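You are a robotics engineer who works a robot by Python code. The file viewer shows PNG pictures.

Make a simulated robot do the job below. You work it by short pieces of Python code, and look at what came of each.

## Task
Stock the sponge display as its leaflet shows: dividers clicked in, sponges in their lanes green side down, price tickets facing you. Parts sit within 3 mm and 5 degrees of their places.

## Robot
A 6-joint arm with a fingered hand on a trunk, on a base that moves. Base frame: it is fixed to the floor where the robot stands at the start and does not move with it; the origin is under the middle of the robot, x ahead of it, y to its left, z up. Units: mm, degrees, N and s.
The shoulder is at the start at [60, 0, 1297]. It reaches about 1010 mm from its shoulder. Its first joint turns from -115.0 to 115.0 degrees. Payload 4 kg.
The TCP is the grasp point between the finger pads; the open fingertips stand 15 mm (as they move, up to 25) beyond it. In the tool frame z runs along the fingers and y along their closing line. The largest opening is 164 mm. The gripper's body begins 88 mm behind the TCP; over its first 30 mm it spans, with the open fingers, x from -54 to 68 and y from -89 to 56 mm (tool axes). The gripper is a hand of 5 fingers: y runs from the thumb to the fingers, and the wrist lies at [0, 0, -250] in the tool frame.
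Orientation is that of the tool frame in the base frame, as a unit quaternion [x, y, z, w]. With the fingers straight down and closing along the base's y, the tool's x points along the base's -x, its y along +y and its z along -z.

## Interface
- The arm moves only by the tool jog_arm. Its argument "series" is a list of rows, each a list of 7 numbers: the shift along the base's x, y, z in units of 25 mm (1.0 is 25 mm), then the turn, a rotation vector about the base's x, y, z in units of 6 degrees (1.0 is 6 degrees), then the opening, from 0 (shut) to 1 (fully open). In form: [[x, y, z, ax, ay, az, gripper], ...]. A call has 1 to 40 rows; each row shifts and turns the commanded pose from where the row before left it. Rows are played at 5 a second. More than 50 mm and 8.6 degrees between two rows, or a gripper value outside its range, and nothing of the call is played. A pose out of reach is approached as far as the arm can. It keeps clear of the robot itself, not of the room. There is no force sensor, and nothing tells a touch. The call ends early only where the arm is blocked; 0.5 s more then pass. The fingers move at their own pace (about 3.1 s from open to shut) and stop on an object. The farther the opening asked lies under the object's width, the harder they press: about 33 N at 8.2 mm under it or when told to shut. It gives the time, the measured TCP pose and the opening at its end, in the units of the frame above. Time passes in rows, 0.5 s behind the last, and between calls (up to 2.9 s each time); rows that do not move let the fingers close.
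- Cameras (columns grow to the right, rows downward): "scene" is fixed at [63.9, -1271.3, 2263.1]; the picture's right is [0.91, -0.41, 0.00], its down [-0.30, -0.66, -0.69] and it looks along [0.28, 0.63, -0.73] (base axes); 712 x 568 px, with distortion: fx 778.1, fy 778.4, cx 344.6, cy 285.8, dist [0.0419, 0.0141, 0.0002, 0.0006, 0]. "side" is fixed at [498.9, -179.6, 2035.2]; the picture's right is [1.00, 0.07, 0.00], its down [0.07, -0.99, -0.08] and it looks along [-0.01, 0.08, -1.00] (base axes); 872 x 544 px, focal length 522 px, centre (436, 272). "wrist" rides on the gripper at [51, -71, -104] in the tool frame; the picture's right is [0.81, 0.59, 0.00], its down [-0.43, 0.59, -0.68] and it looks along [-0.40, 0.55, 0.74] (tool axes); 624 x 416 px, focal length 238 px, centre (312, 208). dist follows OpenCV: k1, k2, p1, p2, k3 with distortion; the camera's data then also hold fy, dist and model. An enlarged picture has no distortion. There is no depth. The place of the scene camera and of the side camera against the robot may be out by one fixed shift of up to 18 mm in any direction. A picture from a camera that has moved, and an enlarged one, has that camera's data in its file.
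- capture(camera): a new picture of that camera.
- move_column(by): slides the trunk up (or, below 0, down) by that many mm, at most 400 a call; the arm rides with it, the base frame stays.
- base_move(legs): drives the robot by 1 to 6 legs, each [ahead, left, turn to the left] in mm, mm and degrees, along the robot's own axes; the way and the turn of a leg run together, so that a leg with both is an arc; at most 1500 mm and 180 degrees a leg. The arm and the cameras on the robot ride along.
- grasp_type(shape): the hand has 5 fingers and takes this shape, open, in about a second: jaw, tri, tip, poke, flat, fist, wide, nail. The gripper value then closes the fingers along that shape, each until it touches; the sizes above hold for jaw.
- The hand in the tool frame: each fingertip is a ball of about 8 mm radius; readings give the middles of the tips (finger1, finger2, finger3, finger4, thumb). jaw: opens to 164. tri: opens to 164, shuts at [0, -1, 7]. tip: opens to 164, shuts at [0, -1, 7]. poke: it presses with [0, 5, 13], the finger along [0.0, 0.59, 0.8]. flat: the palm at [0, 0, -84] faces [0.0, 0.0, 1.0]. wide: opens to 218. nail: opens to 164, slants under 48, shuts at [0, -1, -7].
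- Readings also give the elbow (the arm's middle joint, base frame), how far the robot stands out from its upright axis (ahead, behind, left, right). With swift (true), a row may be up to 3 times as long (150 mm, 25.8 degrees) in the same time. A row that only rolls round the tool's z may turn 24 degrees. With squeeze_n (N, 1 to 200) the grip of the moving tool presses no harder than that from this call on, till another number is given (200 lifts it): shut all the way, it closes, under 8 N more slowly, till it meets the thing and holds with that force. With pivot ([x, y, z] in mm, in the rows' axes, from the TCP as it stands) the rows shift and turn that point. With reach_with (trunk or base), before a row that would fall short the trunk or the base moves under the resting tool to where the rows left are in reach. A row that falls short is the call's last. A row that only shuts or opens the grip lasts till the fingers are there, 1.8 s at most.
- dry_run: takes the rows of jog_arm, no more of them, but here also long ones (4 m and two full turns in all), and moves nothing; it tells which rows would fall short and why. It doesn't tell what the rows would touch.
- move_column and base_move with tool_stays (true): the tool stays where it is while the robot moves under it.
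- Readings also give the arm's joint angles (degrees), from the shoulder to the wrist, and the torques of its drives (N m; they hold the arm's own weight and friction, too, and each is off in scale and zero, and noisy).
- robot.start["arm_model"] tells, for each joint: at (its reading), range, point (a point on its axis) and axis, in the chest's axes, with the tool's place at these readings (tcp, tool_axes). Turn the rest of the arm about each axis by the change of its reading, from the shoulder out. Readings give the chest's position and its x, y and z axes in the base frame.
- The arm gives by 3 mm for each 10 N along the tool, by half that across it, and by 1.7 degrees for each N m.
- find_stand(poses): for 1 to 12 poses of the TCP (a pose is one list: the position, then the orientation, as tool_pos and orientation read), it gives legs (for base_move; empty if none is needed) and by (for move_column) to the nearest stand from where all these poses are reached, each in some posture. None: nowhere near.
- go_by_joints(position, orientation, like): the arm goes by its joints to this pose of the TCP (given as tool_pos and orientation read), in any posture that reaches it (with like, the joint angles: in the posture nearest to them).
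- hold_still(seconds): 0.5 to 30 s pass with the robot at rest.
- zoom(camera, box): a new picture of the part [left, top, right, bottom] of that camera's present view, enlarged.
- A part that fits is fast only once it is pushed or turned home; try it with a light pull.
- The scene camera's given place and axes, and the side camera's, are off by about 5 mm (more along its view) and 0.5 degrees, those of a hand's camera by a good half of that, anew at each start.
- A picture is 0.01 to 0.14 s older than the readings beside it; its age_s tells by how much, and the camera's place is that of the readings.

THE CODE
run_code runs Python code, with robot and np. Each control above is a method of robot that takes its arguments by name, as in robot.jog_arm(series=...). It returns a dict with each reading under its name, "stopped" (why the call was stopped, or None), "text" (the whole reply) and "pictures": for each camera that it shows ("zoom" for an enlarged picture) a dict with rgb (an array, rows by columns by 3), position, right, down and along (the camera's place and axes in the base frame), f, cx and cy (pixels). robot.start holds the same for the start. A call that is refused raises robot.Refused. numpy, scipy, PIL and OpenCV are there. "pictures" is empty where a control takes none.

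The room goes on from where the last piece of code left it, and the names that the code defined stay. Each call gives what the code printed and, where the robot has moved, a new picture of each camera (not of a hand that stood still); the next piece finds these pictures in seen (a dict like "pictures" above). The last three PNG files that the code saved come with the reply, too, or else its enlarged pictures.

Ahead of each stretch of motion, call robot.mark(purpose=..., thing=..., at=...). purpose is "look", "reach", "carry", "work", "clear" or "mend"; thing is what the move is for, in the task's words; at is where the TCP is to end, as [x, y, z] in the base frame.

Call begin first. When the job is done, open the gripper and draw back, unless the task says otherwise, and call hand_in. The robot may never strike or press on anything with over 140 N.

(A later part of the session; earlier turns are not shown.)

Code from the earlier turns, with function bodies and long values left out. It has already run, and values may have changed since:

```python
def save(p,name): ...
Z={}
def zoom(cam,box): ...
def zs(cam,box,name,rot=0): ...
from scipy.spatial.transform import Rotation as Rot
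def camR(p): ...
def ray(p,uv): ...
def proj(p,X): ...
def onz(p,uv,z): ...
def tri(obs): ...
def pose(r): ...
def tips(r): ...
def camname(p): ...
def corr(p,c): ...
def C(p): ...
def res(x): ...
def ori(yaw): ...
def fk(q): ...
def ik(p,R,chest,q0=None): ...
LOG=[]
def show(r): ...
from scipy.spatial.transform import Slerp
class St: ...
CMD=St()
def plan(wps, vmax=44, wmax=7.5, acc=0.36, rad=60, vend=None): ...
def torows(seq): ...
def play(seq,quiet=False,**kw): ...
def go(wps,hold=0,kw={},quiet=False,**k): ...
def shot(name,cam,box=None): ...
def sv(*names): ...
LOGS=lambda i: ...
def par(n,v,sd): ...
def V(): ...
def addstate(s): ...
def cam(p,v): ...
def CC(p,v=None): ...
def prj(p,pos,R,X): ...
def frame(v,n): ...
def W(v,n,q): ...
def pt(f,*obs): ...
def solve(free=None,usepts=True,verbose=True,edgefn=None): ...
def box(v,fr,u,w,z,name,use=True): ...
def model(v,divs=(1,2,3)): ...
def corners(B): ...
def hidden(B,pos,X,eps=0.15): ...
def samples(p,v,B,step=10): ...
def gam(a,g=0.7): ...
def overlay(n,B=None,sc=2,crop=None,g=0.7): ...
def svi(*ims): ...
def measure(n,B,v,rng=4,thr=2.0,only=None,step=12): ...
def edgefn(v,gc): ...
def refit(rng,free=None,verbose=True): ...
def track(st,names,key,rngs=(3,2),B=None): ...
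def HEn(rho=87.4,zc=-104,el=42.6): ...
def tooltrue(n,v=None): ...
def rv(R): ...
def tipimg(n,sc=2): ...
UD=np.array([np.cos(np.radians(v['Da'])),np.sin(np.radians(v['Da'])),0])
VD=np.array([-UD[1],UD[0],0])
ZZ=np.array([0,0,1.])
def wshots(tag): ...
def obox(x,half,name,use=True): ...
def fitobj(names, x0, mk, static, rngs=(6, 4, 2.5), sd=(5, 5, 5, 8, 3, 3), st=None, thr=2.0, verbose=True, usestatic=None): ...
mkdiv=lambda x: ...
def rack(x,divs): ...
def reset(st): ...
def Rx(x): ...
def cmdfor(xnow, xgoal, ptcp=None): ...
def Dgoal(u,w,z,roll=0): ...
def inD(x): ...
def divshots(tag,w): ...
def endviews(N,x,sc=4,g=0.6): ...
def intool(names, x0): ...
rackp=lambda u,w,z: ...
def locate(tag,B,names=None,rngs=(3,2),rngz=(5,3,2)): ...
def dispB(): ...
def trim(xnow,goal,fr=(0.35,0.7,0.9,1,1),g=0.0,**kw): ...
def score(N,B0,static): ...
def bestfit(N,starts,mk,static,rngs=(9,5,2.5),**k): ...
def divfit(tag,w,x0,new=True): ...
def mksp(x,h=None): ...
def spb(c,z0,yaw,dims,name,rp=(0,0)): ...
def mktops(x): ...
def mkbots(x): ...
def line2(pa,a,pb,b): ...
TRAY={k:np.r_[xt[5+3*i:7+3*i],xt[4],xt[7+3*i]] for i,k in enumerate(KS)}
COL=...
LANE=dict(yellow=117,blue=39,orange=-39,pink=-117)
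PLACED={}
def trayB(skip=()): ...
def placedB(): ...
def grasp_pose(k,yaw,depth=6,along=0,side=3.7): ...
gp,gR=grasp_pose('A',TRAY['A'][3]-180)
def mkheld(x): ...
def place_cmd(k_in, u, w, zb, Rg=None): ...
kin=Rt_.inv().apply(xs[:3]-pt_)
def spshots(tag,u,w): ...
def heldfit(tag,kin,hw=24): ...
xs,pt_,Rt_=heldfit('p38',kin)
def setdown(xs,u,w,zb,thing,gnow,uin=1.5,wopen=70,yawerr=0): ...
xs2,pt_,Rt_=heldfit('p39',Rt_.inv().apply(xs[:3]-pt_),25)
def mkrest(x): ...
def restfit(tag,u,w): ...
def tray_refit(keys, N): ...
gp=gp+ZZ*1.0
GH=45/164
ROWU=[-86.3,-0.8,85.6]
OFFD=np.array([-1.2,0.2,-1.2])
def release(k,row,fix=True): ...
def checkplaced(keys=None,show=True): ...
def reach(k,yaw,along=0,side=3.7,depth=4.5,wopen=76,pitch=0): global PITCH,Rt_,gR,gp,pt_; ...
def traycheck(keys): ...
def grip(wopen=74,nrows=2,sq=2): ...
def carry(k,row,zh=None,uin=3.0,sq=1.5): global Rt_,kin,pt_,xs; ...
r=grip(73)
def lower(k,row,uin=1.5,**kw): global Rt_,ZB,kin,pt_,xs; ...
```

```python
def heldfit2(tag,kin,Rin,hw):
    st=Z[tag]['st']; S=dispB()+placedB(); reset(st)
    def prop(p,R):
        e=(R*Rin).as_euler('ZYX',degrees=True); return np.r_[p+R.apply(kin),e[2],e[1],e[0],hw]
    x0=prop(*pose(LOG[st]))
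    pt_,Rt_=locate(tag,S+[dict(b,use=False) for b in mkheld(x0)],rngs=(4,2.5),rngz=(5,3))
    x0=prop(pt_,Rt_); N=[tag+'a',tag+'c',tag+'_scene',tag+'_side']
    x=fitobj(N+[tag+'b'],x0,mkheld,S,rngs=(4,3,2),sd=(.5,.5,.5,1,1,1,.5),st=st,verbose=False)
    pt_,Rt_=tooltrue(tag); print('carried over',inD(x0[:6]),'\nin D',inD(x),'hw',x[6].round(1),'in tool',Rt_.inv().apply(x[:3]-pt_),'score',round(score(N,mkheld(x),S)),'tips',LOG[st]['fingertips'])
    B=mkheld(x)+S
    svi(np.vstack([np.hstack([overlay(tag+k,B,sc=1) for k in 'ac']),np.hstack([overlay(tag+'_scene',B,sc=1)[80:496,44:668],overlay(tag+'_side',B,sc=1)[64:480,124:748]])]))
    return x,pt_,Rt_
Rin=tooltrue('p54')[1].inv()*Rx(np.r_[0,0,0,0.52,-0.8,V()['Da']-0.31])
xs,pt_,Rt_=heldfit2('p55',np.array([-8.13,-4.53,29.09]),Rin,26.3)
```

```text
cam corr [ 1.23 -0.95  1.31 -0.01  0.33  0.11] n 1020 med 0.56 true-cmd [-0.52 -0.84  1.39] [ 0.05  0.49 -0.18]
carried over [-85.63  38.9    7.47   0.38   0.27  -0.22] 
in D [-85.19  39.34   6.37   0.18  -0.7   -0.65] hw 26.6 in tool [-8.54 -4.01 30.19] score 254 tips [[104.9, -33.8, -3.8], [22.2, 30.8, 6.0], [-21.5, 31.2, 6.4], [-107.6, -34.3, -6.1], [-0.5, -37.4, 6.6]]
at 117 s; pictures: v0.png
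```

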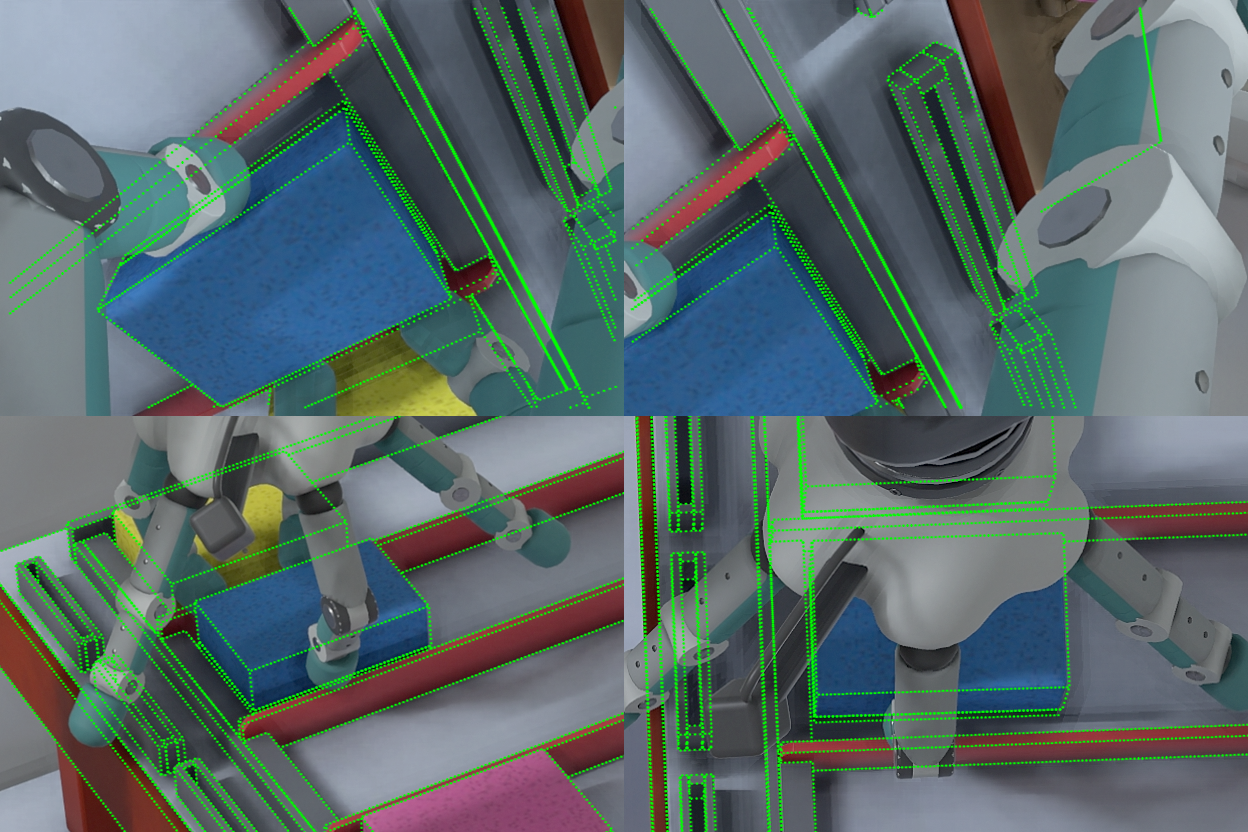

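```python
def lower(k,row,uin=1.5,**kw):
    global xs,pt_,Rt_,kin,ZB
    u=ROWU[row];w=LANE[COL[k]]; Rin=Rt_.inv()*Rx(xs)
    low=min((pt_+Rt_.apply(LOG[-1]['fingertips'][i]))[2] for i in (1,2,4))-xs[2]
    ZB=27.8-low
    goal=Dgoal(u,w+0.2,ZB); goal[3]=xs[3]*0.3; goal[4]=xs[4]*0.3
    pc,Rc=cmdfor(xs[:6],goal); pc=pc+0.4*((pt_-CMD.p)-OFFD); sl=Slerp([0,1],Rot.concatenate([CMD.R,Rc])); p0=CMD.p.copy(); h=p0[2]-pc[2]
    seq=[(np.r_[(p0+(pc+UD*uin-p0)*0.8)[:2],p0[2]-0.1*h],sl(0.8),GH),(pc+UD*uin+ZZ*0.62*h,Rc,GH),(pc+UD*uin+ZZ*0.32*h,Rc,GH),(pc+UD*uin*0.6+ZZ*0.1*h,Rc,GH),(pc+UD*uin*0.15+ZZ*0.02*h,Rc,GH),(pc,Rc,GH)]
    r=play(seq,quiet=True,**kw)
    tag=f'p{len(LOG)}'; spshots(tag,u,w); xs,pt_,Rt_=heldfit2(tag,kin,Rin,xs[6]); kin=Rt_.inv().apply(xs[:3]-pt_); print('want',u,w,ZB)
OFFD=np.array([-1.2,-0.2,-0.6])
traycheck(['C2','D','E'])
release('C',0)
reach('E',TRAY['E'][3]-180,side=4.0,wopen=75)
N=checkplaced()
```

```text
C2 [ 498.49 -418.78  806.64    2.31] moved [ 0.2  -0.62  0.04 -0.06]
D [ 613.85 -408.82  836.71   78.57] moved [ 0.01  0.   -0.    0.01]
E [ 520.14 -518.81  836.59   73.06] moved [-0.04  0.01 -0.07 -0.04]
trim [-1.11 -0.14 -0.21]
  meas-cmd [-0.52 -0.48  1.3 ] [ 0.02  0.01 -0.25] rows 2 open 59.1
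  meas-cmd [-2.42  0.22  0.7 ] [ 0.02  0.01 -0.25] rows 4 open 75.2
  meas-cmd [-2.37 -1.83 -1.19] [-0.16  0.02 -0.15] rows 21 open 74.6
cam corr [ 2.4   0.01 -1.08  0.03 -0.13  0.11] n 756 med 0.42 true-cmd [-0.52 -4.36 -2.93] [-0.1  -0.1  -0.11]
[[108.0, -34.8, -6.2], [27.3, 38.1, 7.2], [-27.2, 37.1, 5.2], [-111.5, -36.0, -9.3], [1.1, -45.6, 6.8]] [48.4, 57.8, 0.0, 69.3, -0.2, 52.7, -31.2]
sponge vs model [ 0.01 -0.05  0.01  0.03]
A pink in D [ -86.59 -116.73    1.41    0.5     0.07   -0.2 ]
B yellow in D [-86.28 118.03   1.58   0.49   0.12  -0.86]
C blue in D [-86.07  38.66   1.64   0.61  -0.05   0.49]
at 125 s; pictures: scene, wrist, side, v0.png
```

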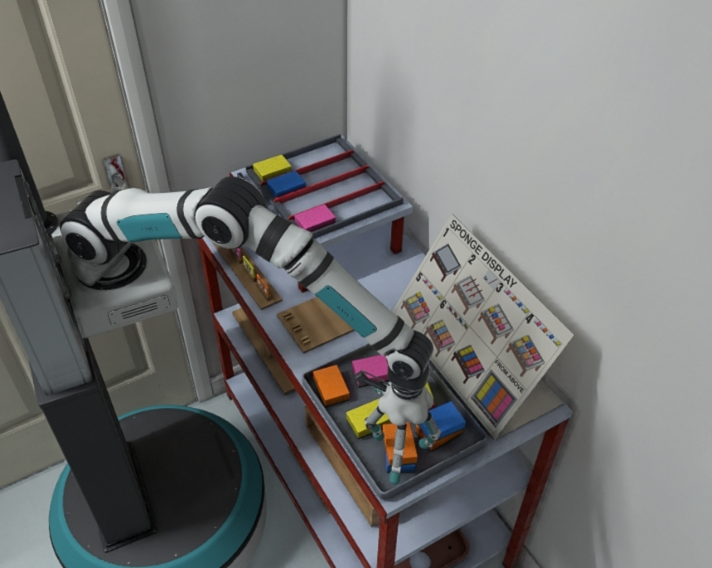

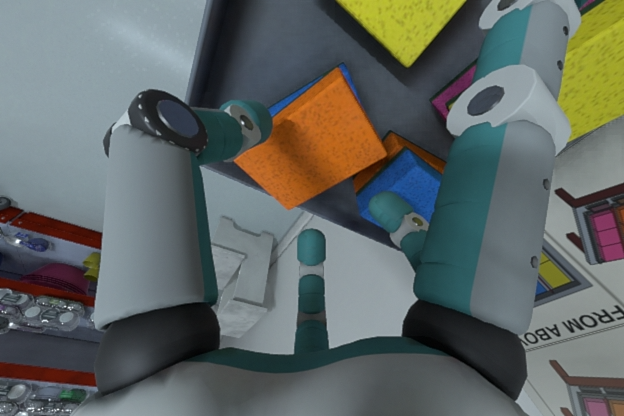

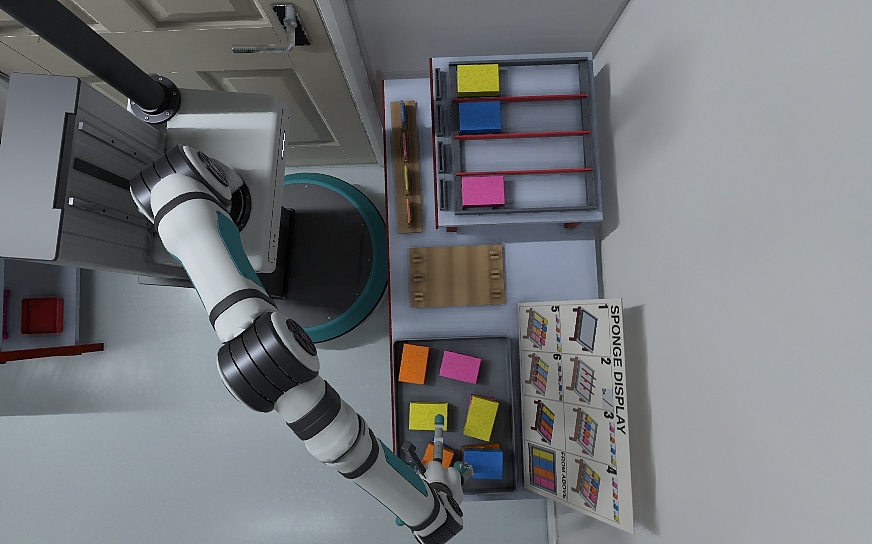

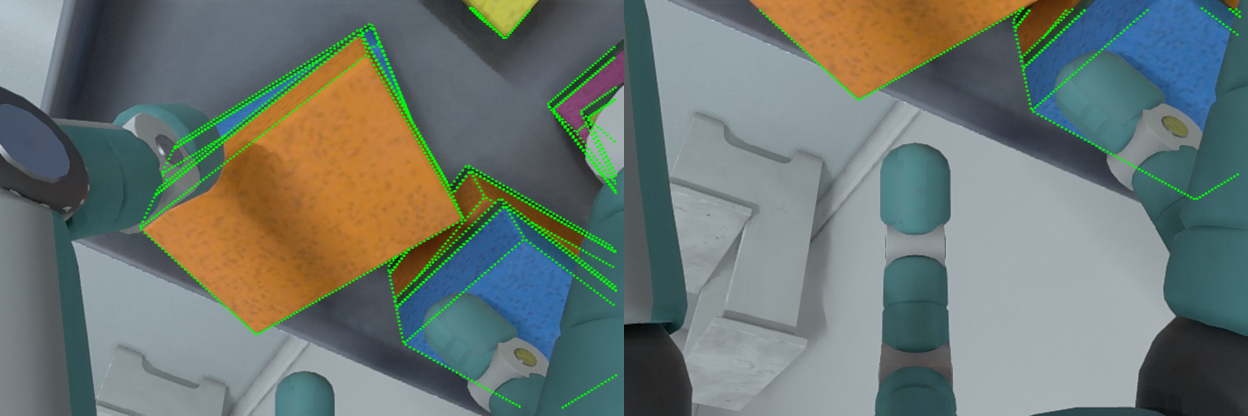

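```python
def release(k,row,fix=True,wr=67):
    e=inD(xs[:6]); d=np.array([ROWU[row]-e[0],LANE[COL[k]]+0.2-e[1],ZB-e[2]]); p1=CMD.p.copy()
    if fix and (abs(d[0])>0.9 or abs(d[1])>1.0 or d[2]<-1.5):
        p1=p1+0.8*(UD*d[0]+VD*d[1])+ZZ*min(d[2],0)*0.8; print('trim',d); play([(p1,CMD.R,GH)]*2,quiet=True)
    robot.mark(purpose='clear',thing=COL[k]+' sponge',at=[float(x) for x in p1+ZZ*24])
    r=play([(p1,CMD.R,wr/164),(p1+ZZ*3,CMD.R,wr/164),(p1+ZZ*11,CMD.R,wr/164),(p1+ZZ*24,CMD.R,wr/164)],quiet=True)
    PLACED[k]=Dgoal(ROWU[row],LANE[COL[k]],1.4)
r=grip(74)
if r['opening']<62: carry('E',0)
```

```text
meas-cmd [-1.01  0.2  -0.2 ] [-0.32  0.05 -0.18] rows 6 open 60.8
127.3 [[106.8, -35.3, -5.7], [22.8, 31.7, 5.4], [-23.5, 31.8, 6.9], [-109.1, -35.1, -7.5], [0.1, -37.1, 7.1]]
  meas-cmd [-2.18  1.17 -1.34] [ 0.01 -0.11 -0.29] rows 21 open 56.9
[-19.0, 25.4, 0.0, 106.4, -0.1, 48.0, -77.0]
cam corr [ 0.55 -0.68 -1.37 -0.04  0.03  0.  ] n 1035 med 0.65 true-cmd [-1.43  0.05 -1.27] [-0.1  -0.19 -0.36]
scores [250, 247, 246, 241, 216]
fit [569.36 144.85 987.21   0.85   0.77   6.73  25.71] sd [0.05 0.08 0.11 0.12 0.12 0.06 0.06] cam [] {'p60a': 108, 'p60c': 80, 'p60_scene': 90, 'p60_side': 84} med 0.24
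in D [-84.31 -38.83  26.6    0.89   1.23   0.58] hw 25.6 in tool [ 0.92 -4.41 30.56] tips [[106.8, -35.3, -5.7], [21.2, 30.2, 6.6], [-22.6, 30.4, 6.4], [-105.0, -34.9, -3.7], [0.2, -35.9, 6.8]]
at 133 s; pictures: scene, wrist, side, v0.png
```

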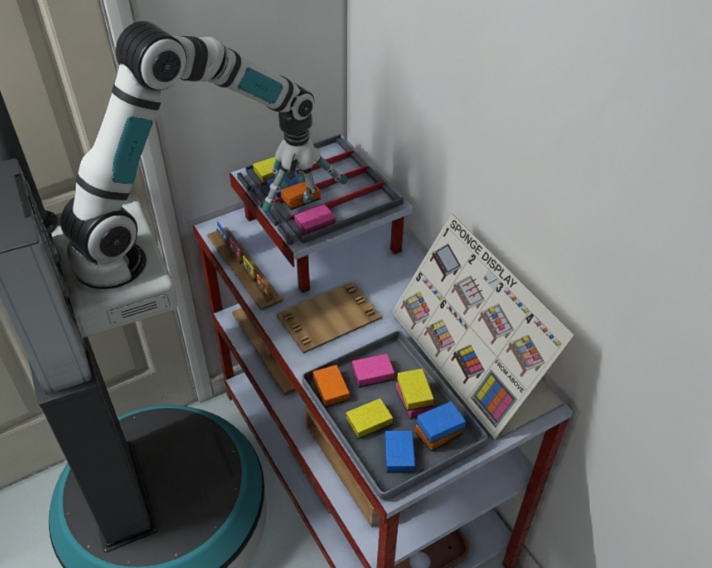

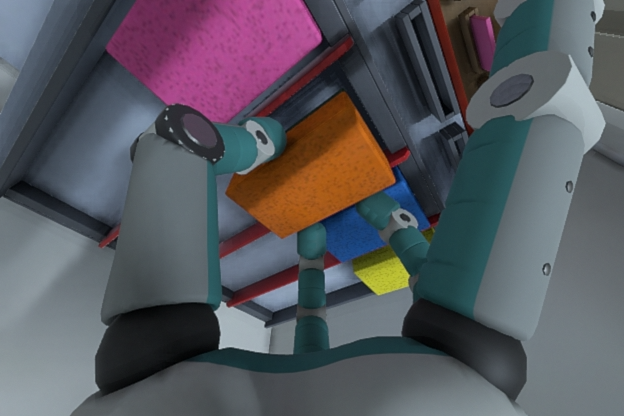

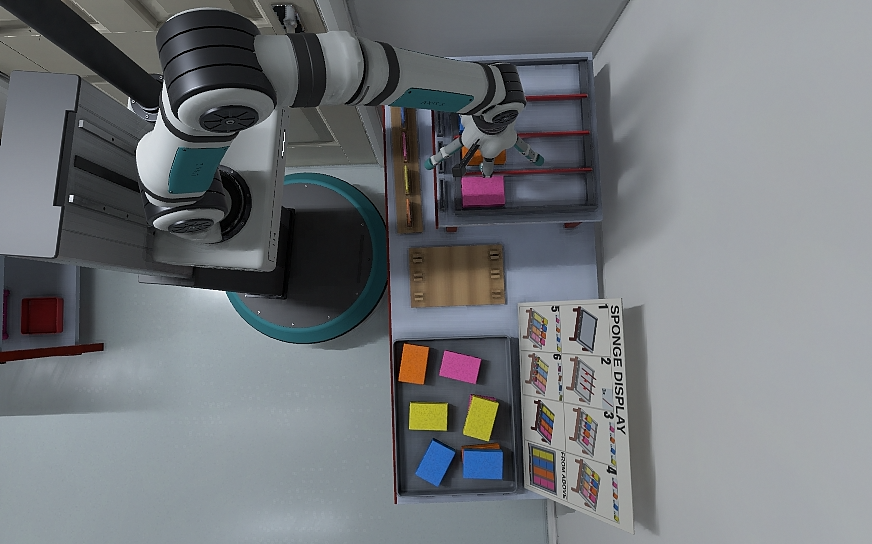

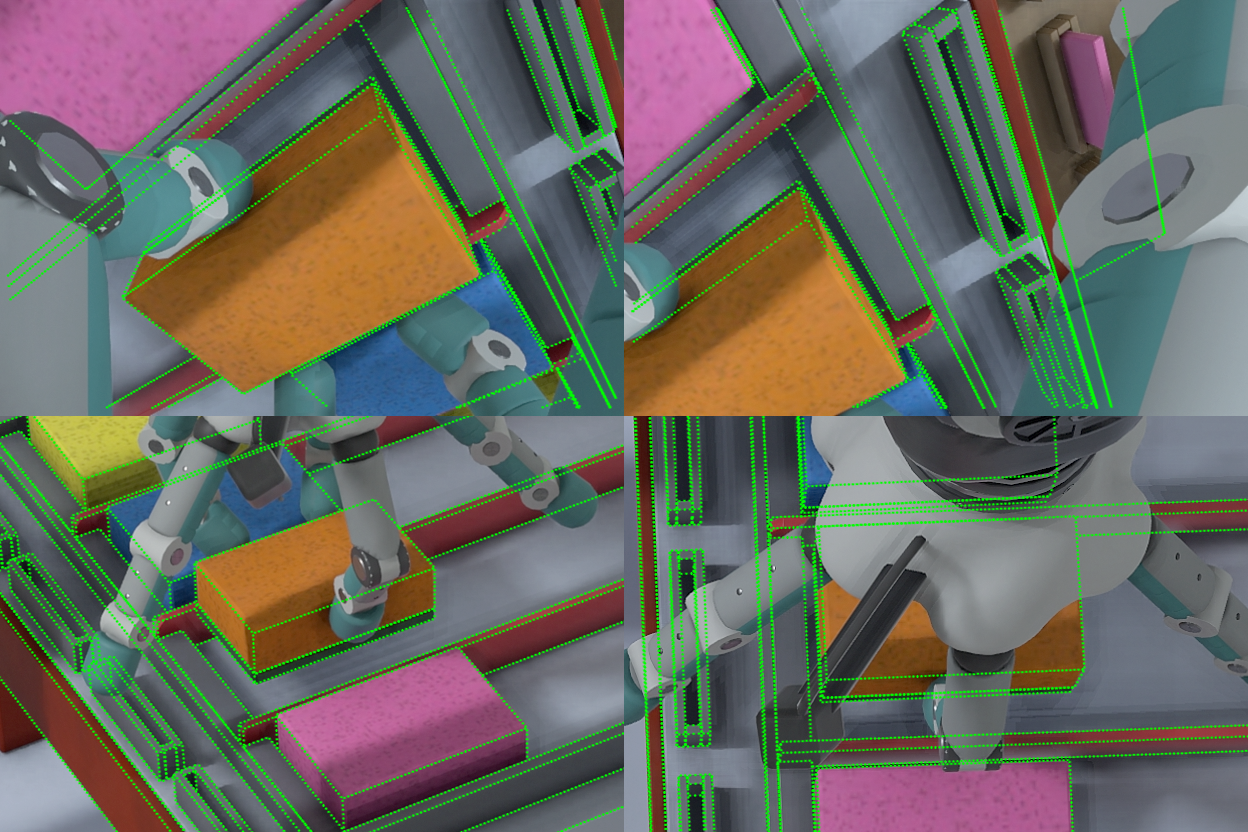

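```python
HB=29.0
def lower(k,row,uin=1.5,**kw):
    global xs,pt_,Rt_,kin,ZB
    u=ROWU[row];w=LANE[COL[k]]; Rin=Rt_.inv()*Rx(xs)
    low=min((pt_+Rt_.apply(LOG[-1]['fingertips'][i]))[2] for i in (1,2,4))-xs[2]
    ZB=HB-low
    goal=Dgoal(u,w+0.2,ZB); goal[3]=xs[3]*0.3; goal[4]=xs[4]*0.3
    pc,Rc=cmdfor(xs[:6],goal); pc=pc+0.4*((pt_-CMD.p)-OFFD); sl=Slerp([0,1],Rot.concatenate([CMD.R,Rc])); p0=CMD.p.copy(); h=p0[2]-pc[2]
    seq=[(np.r_[(p0+(pc+UD*uin-p0)*0.8)[:2],p0[2]-0.1*h],sl(0.8),GH),(pc+UD*uin+ZZ*0.62*h,Rc,GH),(pc+UD*uin+ZZ*0.32*h,Rc,GH),(pc+UD*uin*0.6+ZZ*0.1*h,Rc,GH),(pc+UD*uin*0.15+ZZ*0.02*h,Rc,GH),(pc,Rc,GH)]
    r=play(seq,quiet=True,**kw)
    tag=f'p{len(LOG)}'; spshots(tag,u,w); xs,pt_,Rt_=heldfit2(tag,kin,Rin,xs[6]); kin=Rt_.inv().apply(xs[:3]-pt_); print('want',u,w,ZB)
lower('E',0)
```

```text
meas-cmd [-1.9  -0.3   0.41] [-0.01  0.09 -0.29] rows 6 open 57.2
cam corr [-0.17 -1.85 -0.39  0.01  0.1   0.14] n 931 med 0.65 true-cmd [-2.25  0.3   0.61] [-0.02  0.18 -0.25]
carried over [-87.35 -38.27   6.74   0.37   0.71   0.09] 
in D [-86.85 -38.62   7.7   -0.69  -0.26   0.13] hw 25.2 in tool [ 0.47 -4.75 29.88] score 273 tips [[106.8, -35.3, -5.7], [21.1, 30.5, 6.9], [-21.8, 29.6, 6.4], [-105.0, -34.9, -3.7], [0.0, -34.5, 6.3]]
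want -86.3 -39 5.175742297643296
at 134 s; pictures: scene, wrist, side, v0.png
```

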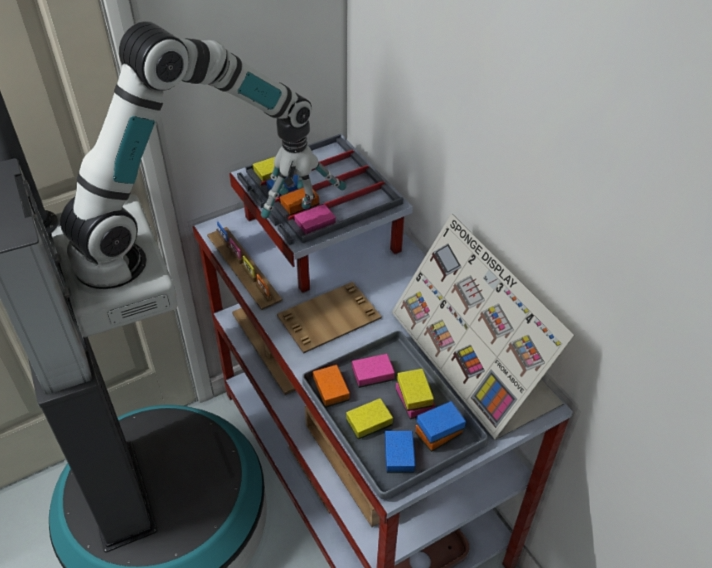

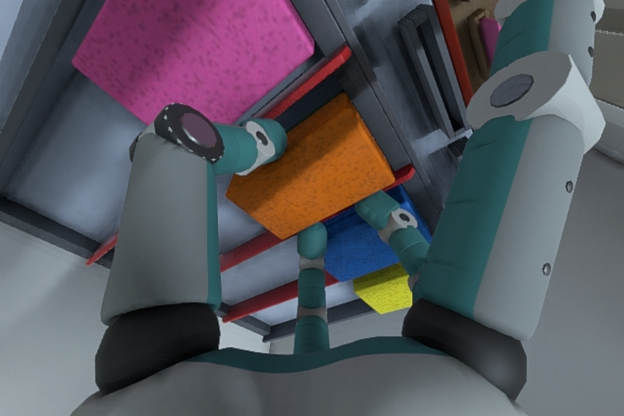

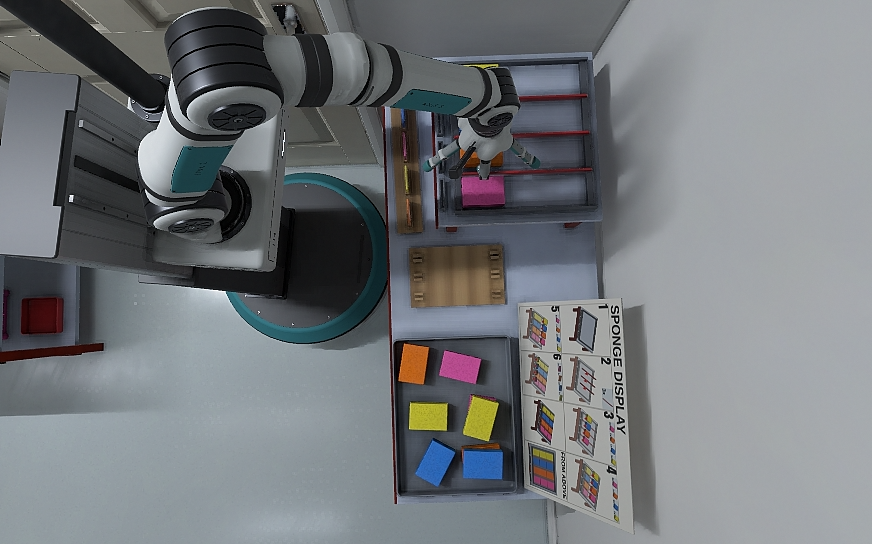

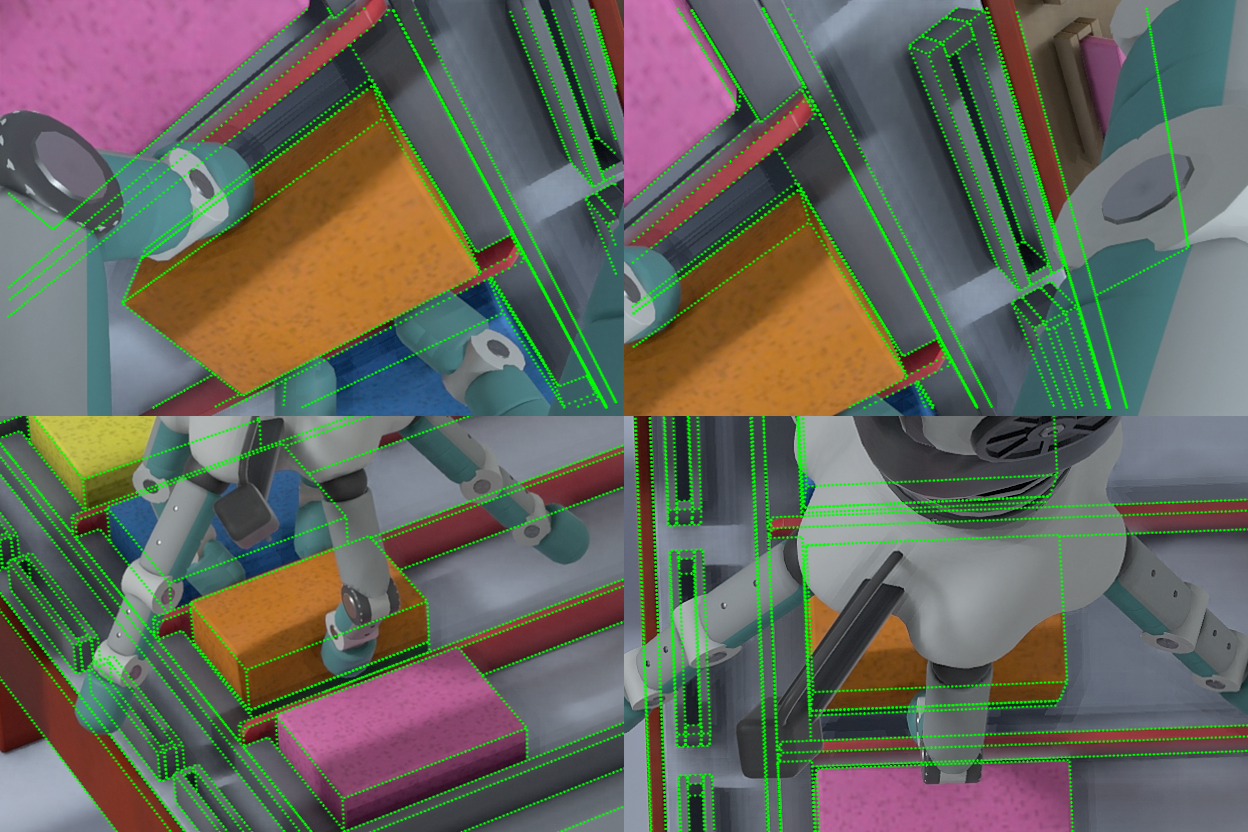

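```python
import inspect
traycheck(['E2','D','F'])
print(TRAY)
```

```text
E2 [ 521.68 -519.21  806.53   66.34] moved [-0.58  0.54 -0.07  0.04]
D [ 613.85 -408.82  836.71   78.58] moved [0. 0. 0. 0.]
F [ 624.98 -506.65  836.55    2.42] moved [ 0.05  0.01 -0.12 -0.  ]
{'D': array([ 613.85, -408.82,  836.71,   78.58]), 'F': array([ 624.98, -506.65,  836.55,    2.42]), 'A2': array([ 456.88, -304.11,  806.6 ,   85.75]), 'B2': array([ 562.12, -303.42,  806.63,   -9.13]), 'C2': array([ 498.49, -418.78,  806.64,    2.31]), 'D2': array([ 615.97, -409.18,  806.6 ,   85.66]), 'E2': array([ 521.68, -519.21,  806.53,   66.34]), 'F2': array([ 624.74, -504.79,  806.6 ,    9.48])}
at 134 s; pictures: 418_zoom.png, 419_zoom.png, 420_zoom.png
```

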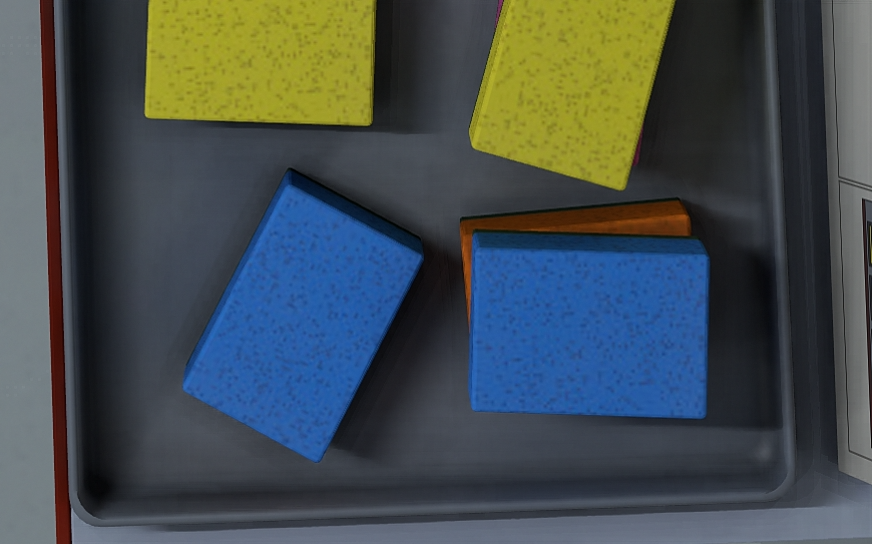

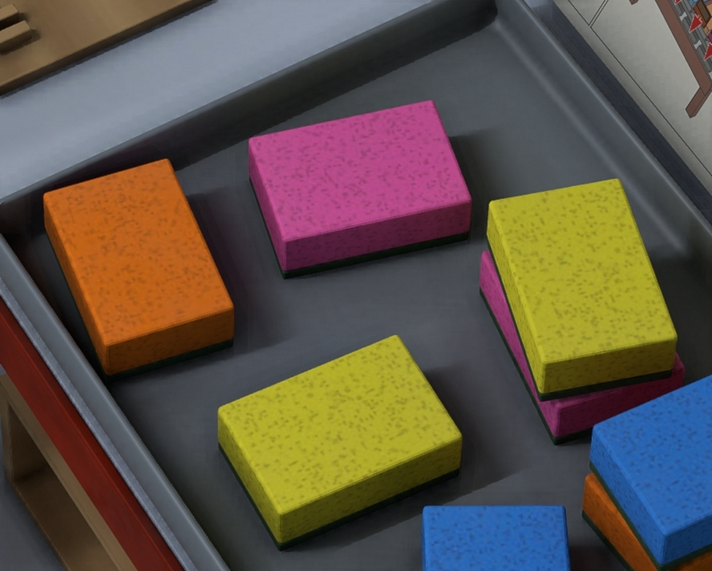

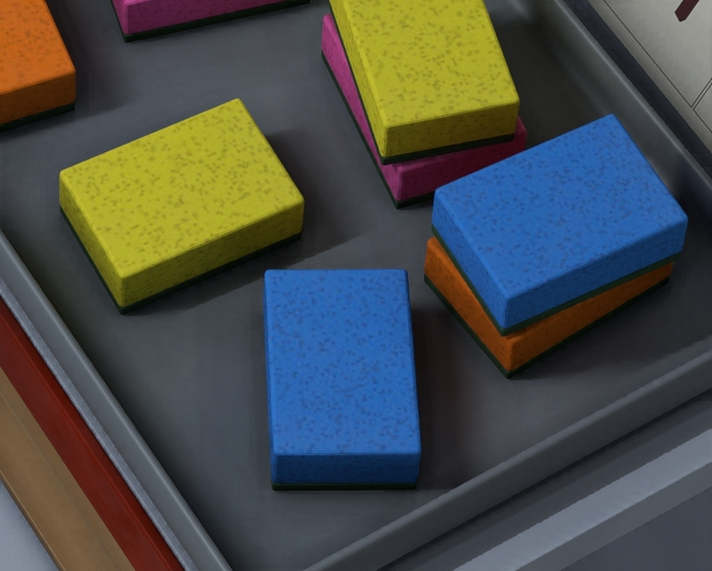

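```python
release('E',0)
tag=reach('D',TRAY['D'][3]-180,pitch=2.5)
N=checkplaced()
```

```text
trim [ 0.55 -0.18 -2.52]
  meas-cmd [-1.55 -0.51  0.83] [ 0.11  0.1  -0.29] rows 2 open 57.2
  meas-cmd [-1.85  0.59 -0.07] [ 0.11  0.1  -0.29] rows 4 open 67.4
  meas-cmd [-3.28 -0.75 -0.41] [-0.28  0.2  -0.18] rows 19 open 76.3
cam corr [ 2.66 -0.17 -1.76  0.15 -0.02  0.16] n 638 med 0.53 true-cmd [-0.41 -2.07 -0.27] [-0.2   0.04 -0.16]
[[109.1, -34.8, -6.6], [27.1, 37.0, 7.4], [-26.9, 36.3, 7.6], [-112.3, -37.8, -11.2], [-0.5, -46.0, 5.7]] [36.6, 57.3, 0.0, 69.8, 2.5, 53.8, -26.5]
sponge vs model [0.02 0.03 0.08 0.02]
A pink in D [ -86.49 -116.43   -0.06    0.42    0.18   -0.19]
B yellow in D [-86.28 118.01   1.58   0.44   0.1   -0.89]
C blue in D [-86.15  38.55   1.81   0.43   0.13   0.56]
E orange in D [-86.12 -38.39   1.16   0.24   0.09  -0.  ]
at 142 s; pictures: scene, wrist, side, v0.png
```

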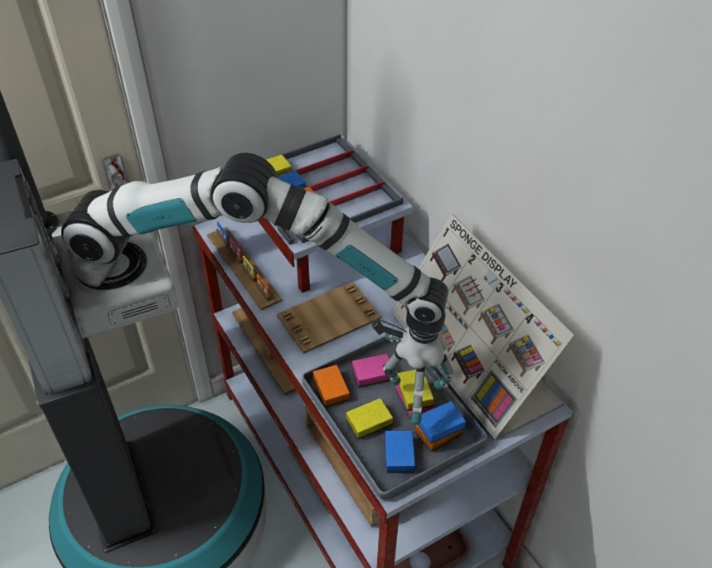

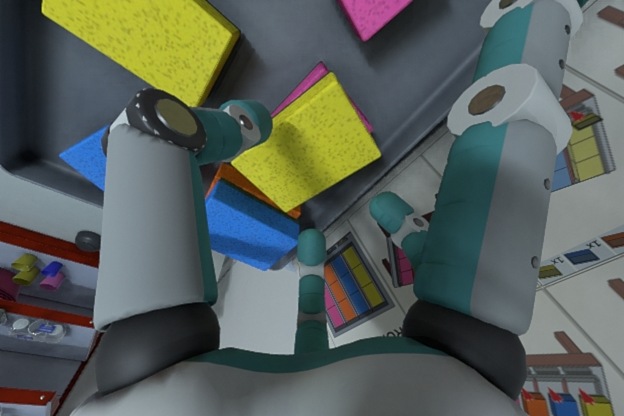

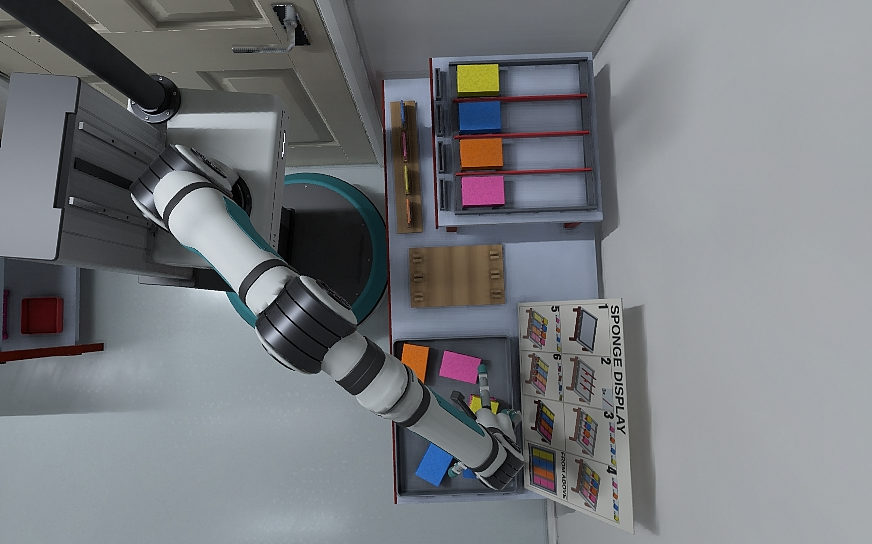

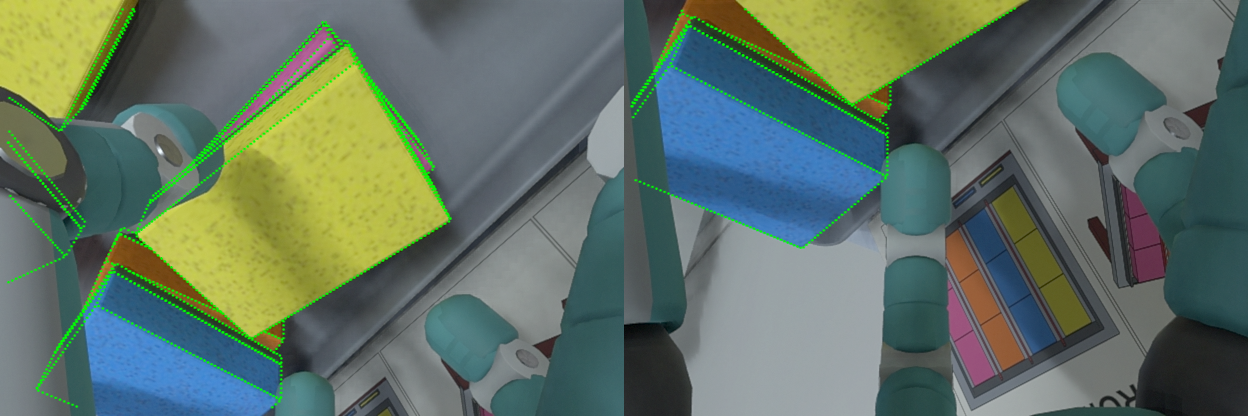

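```python
r=grip(74)
if r['opening']<62: carry('D',1)
```

```text
meas-cmd [-0.36  0.08  1.11] [-0.28  0.2  -0.2 ] rows 6 open 61.5
144.6 [[106.8, -35.4, -5.5], [22.2, 30.9, 6.7], [-21.8, 31.0, 6.5], [-107.8, -35.2, -7.3], [-0.6, -38.3, 5.7]]
  meas-cmd [-2.09  1.55  1.96] [ 0.15 -0.2  -0.06] rows 24 open 56.5
[-30.6, 44.7, 0.0, 72.1, 1.3, 65.0, -66.2]
cam corr [-1.21 -0.63 -0.01  0.04 -0.01 -0.03] n 690 med 0.41 true-cmd [-3.29  2.25  1.71] [ 0.22 -0.13 -0.12]
scores [243, 243, 243, 145, 144]
fit [ 634.77  311.18 1000.77    1.58    0.64    6.46   25.31] sd [0.04 0.07 0.1  0.15 0.11 0.07 0.05] cam [] {'p66a': 100, 'p66c': 67, 'p66_scene': 81, 'p66_side': 80} med 0.21
in D [ -0.56 119.3   40.     1.56   0.57   0.07] hw 25.3 in tool [-0.17 -4.86 30.05] tips [[108.3, -34.1, -6.2], [21.3, 28.6, 5.7], [-20.9, 28.3, 5.9], [-106.6, -34.7, -6.6], [-0.7, -36.3, 6.7]]
at 150 s; pictures: scene, wrist, side, v0.png
```

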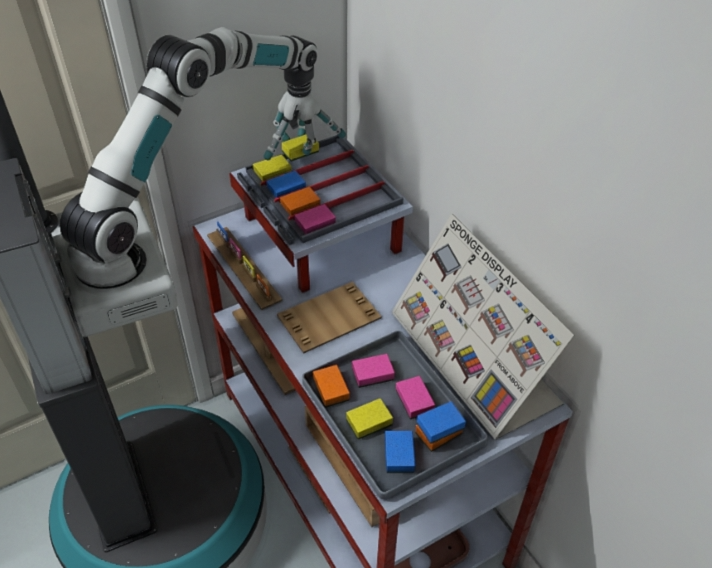

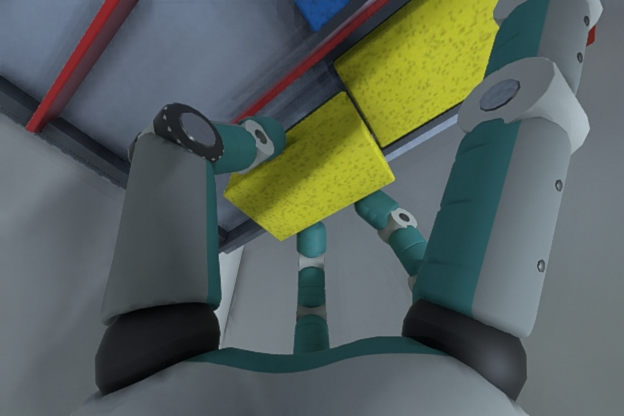

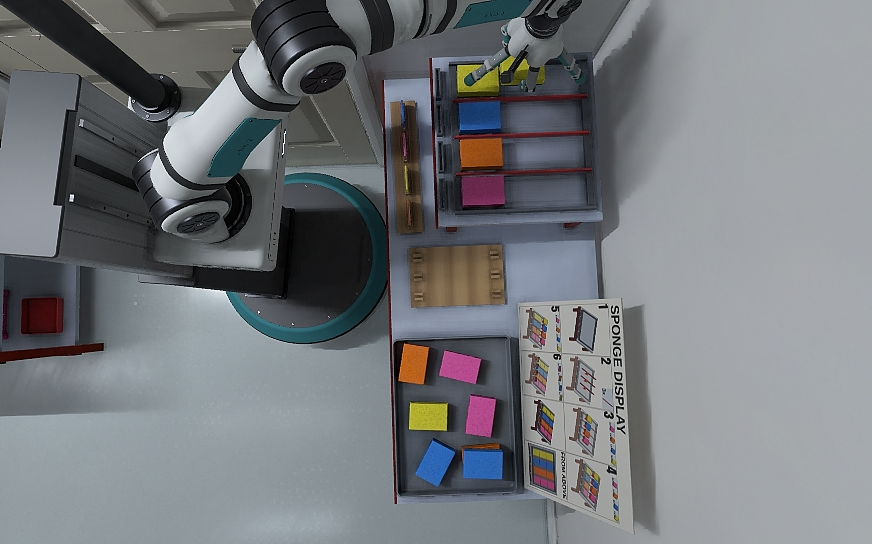

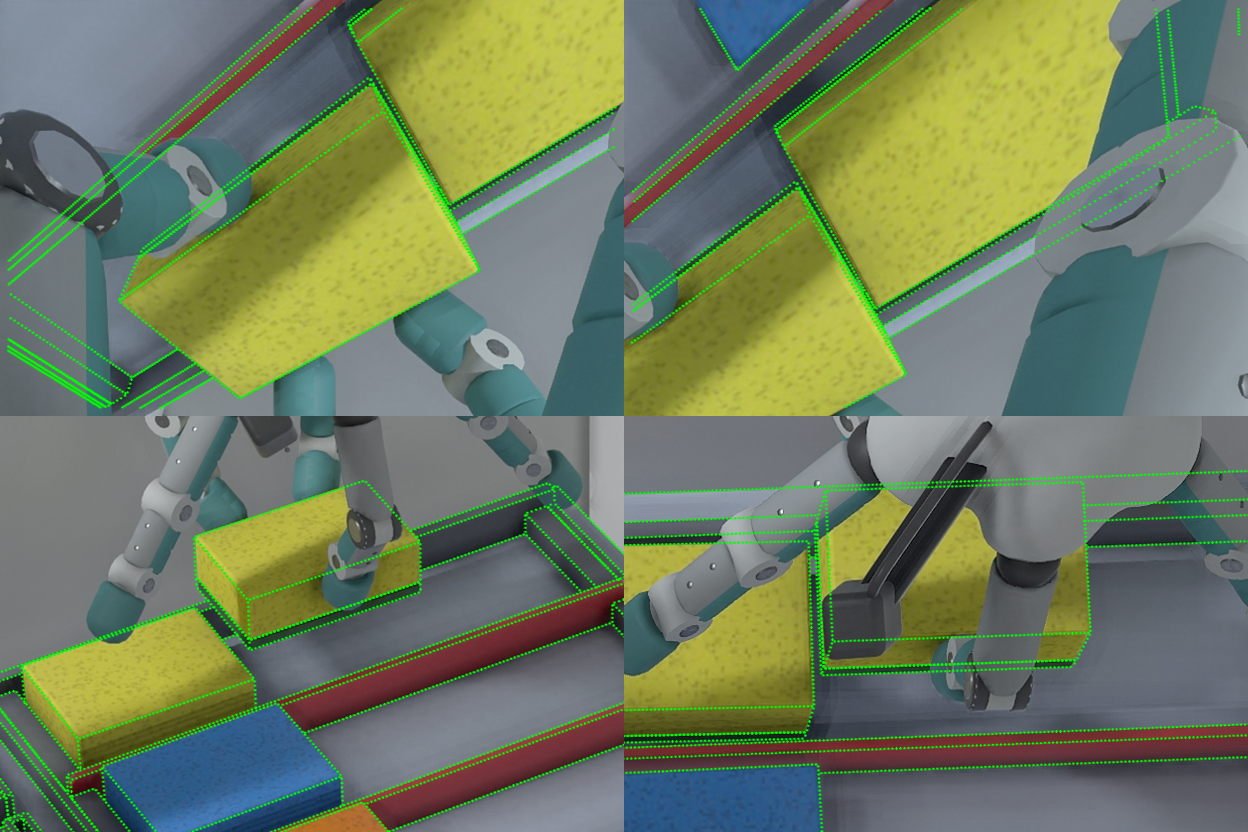

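```python
lower('D',1,uin=2.2)
```

```text
meas-cmd [-2.2  -1.45 -0.71] [ 0.28  0.16 -0.1 ] rows 6 open 56.8
cam corr [ 0.25 -0.81  0.65  0.05  0.01  0.04] n 800 med 0.54 true-cmd [-2.27 -0.65 -0.5 ] [ 0.16  0.14 -0.14]
carried over [ -1.04 115.25   4.62   0.37   0.49  -0.  ] 
in D [ -1.32 115.31   5.05   0.47   0.42   0.2 ] hw 25.2 in tool [ 0.1  -4.79 29.67] score 206 tips [[108.3, -34.1, -6.2], [21.3, 28.6, 5.7], [-20.3, 29.4, 6.3], [-106.6, -34.7, -6.6], [-0.5, -36.5, 5.5]]
want -0.8 117 5.8367847577793555
at 152 s; pictures: scene, wrist, side, v0.png
```

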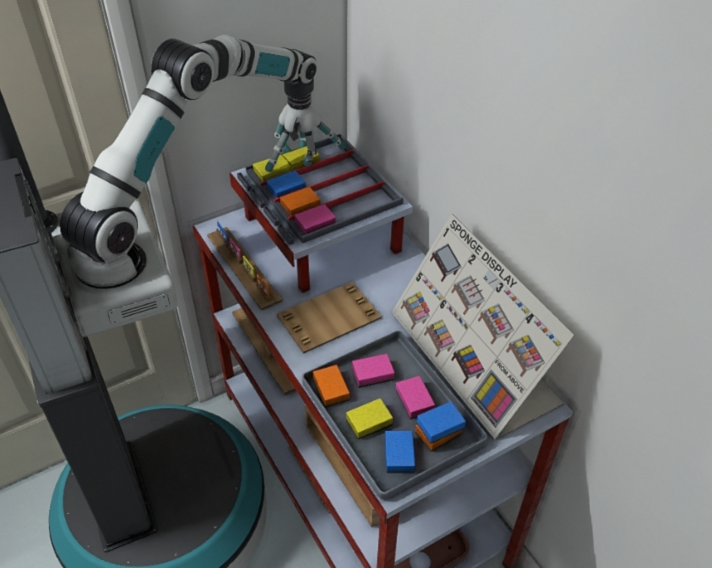

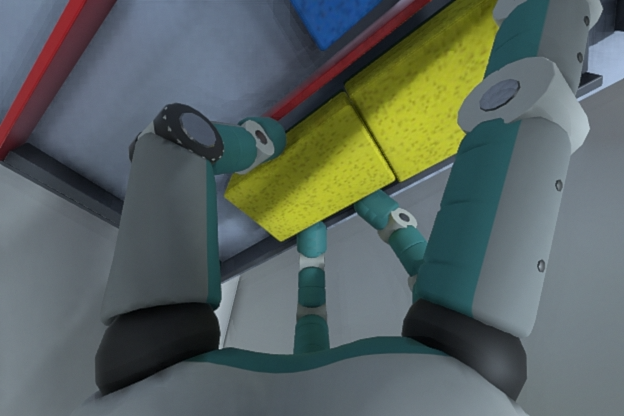

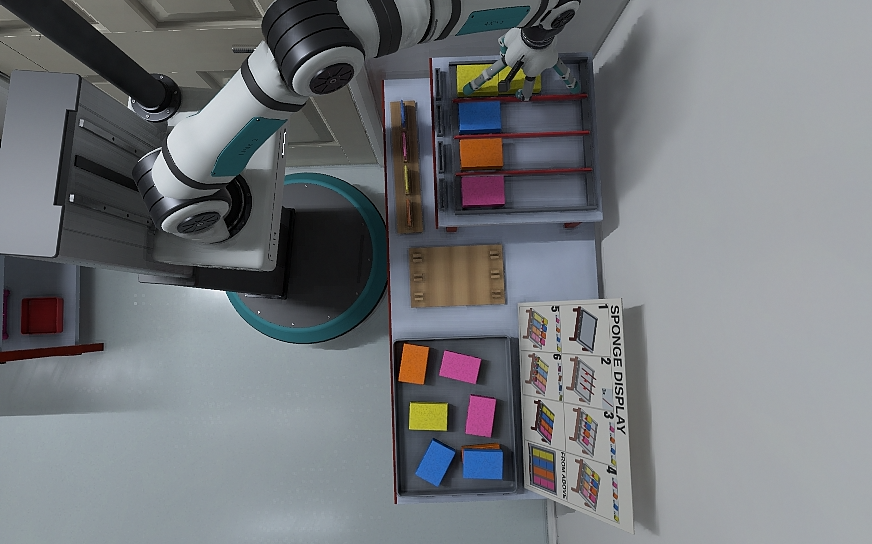

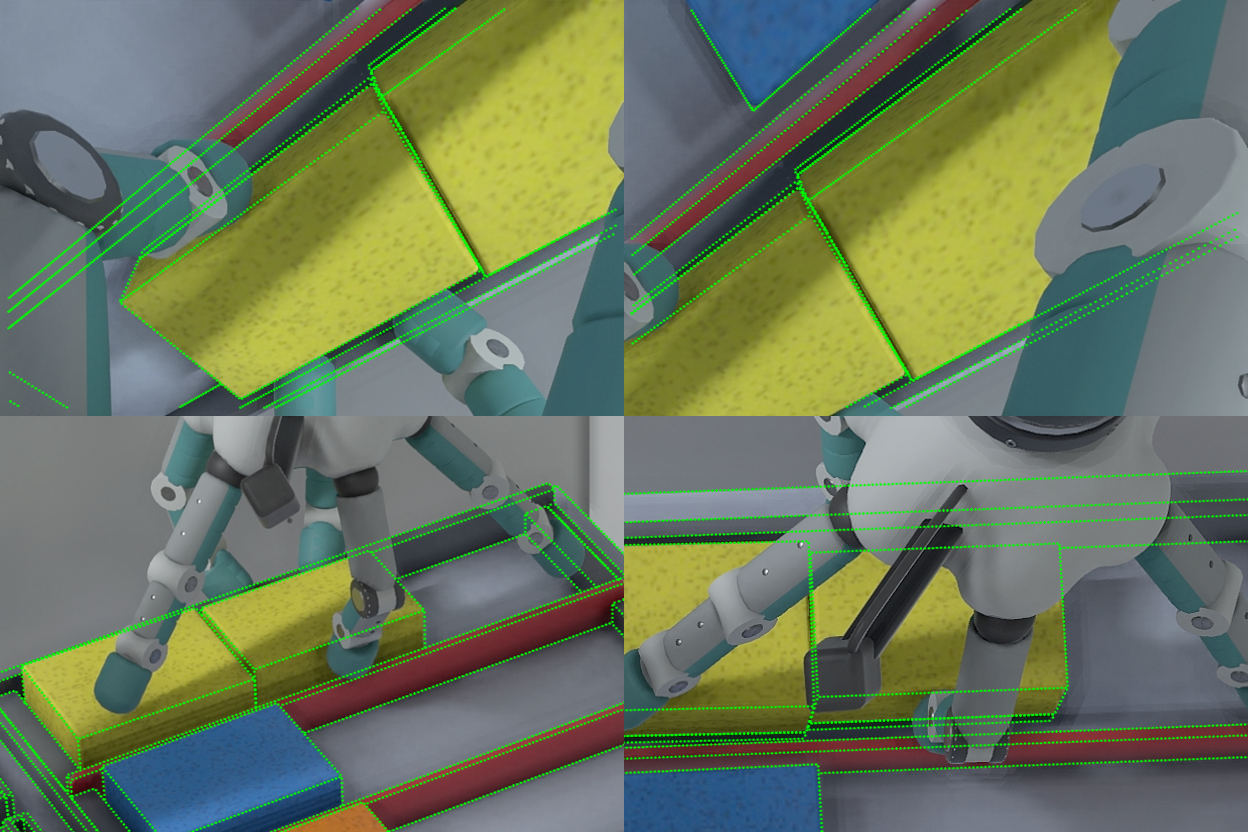

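```python
traycheck(['F','D2','F2'])
release('D',1)
tag=reach('F',TRAY['F'][3],along=-3,pitch=2.5)
N=checkplaced()
```

```text
F [ 624.99 -506.65  836.54    2.42] moved [ 0.01  0.   -0.01 -0.  ]
D2 [ 615.86 -409.04  806.62   85.64] moved [-0.11  0.14  0.02 -0.02]
F2 [ 624.82 -504.74  806.32    9.42] moved [ 0.08  0.04 -0.28 -0.06]
trim [0.52 1.89 0.78]
  meas-cmd [-1.75 -1.59  0.19] [ 0.28  0.16 -0.1 ] rows 2 open 56.8
  meas-cmd [-2.25 -0.99 -0.21] [0.17 0.04 0.02] rows 4 open 67.2
  meas-cmd [-3.63 -3.92 -2.74] [-0.06 -0.21  0.1 ] rows 22 open 75.9
cam corr [ 1.99 -0.08 -2.34  0.03  0.04  0.02] n 711 med 0.43 true-cmd [-2.02 -3.3  -2.59] [-0.12 -0.07  0.08]
[[112.5, -36.4, -10.7], [26.5, 37.0, 6.6], [-27.2, 38.2, 7.0], [-112.6, -35.7, -10.0], [0.3, -46.0, 5.7]] [41.4, 71.1, 0.0, 43.7, -1.7, 66.7, -133.3]
sponge vs model [-0.04 -0.07  0.2   0.01]
A pink in D [ -86.58 -116.72    1.41    0.51    0.04   -0.22]
B yellow in D [-86.11 118.14   1.39   0.43   1.51   0.44]
C blue in D [-86.06  38.63   1.66   0.55  -0.09   0.49]
E orange in D [-86.13 -38.41   1.43   0.44   0.03  -0.  ]
D yellow in D [ -0.7  116.97   1.38   0.52   0.04  -0.23]
at 160 s; pictures: scene, wrist, side, v0.png
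```

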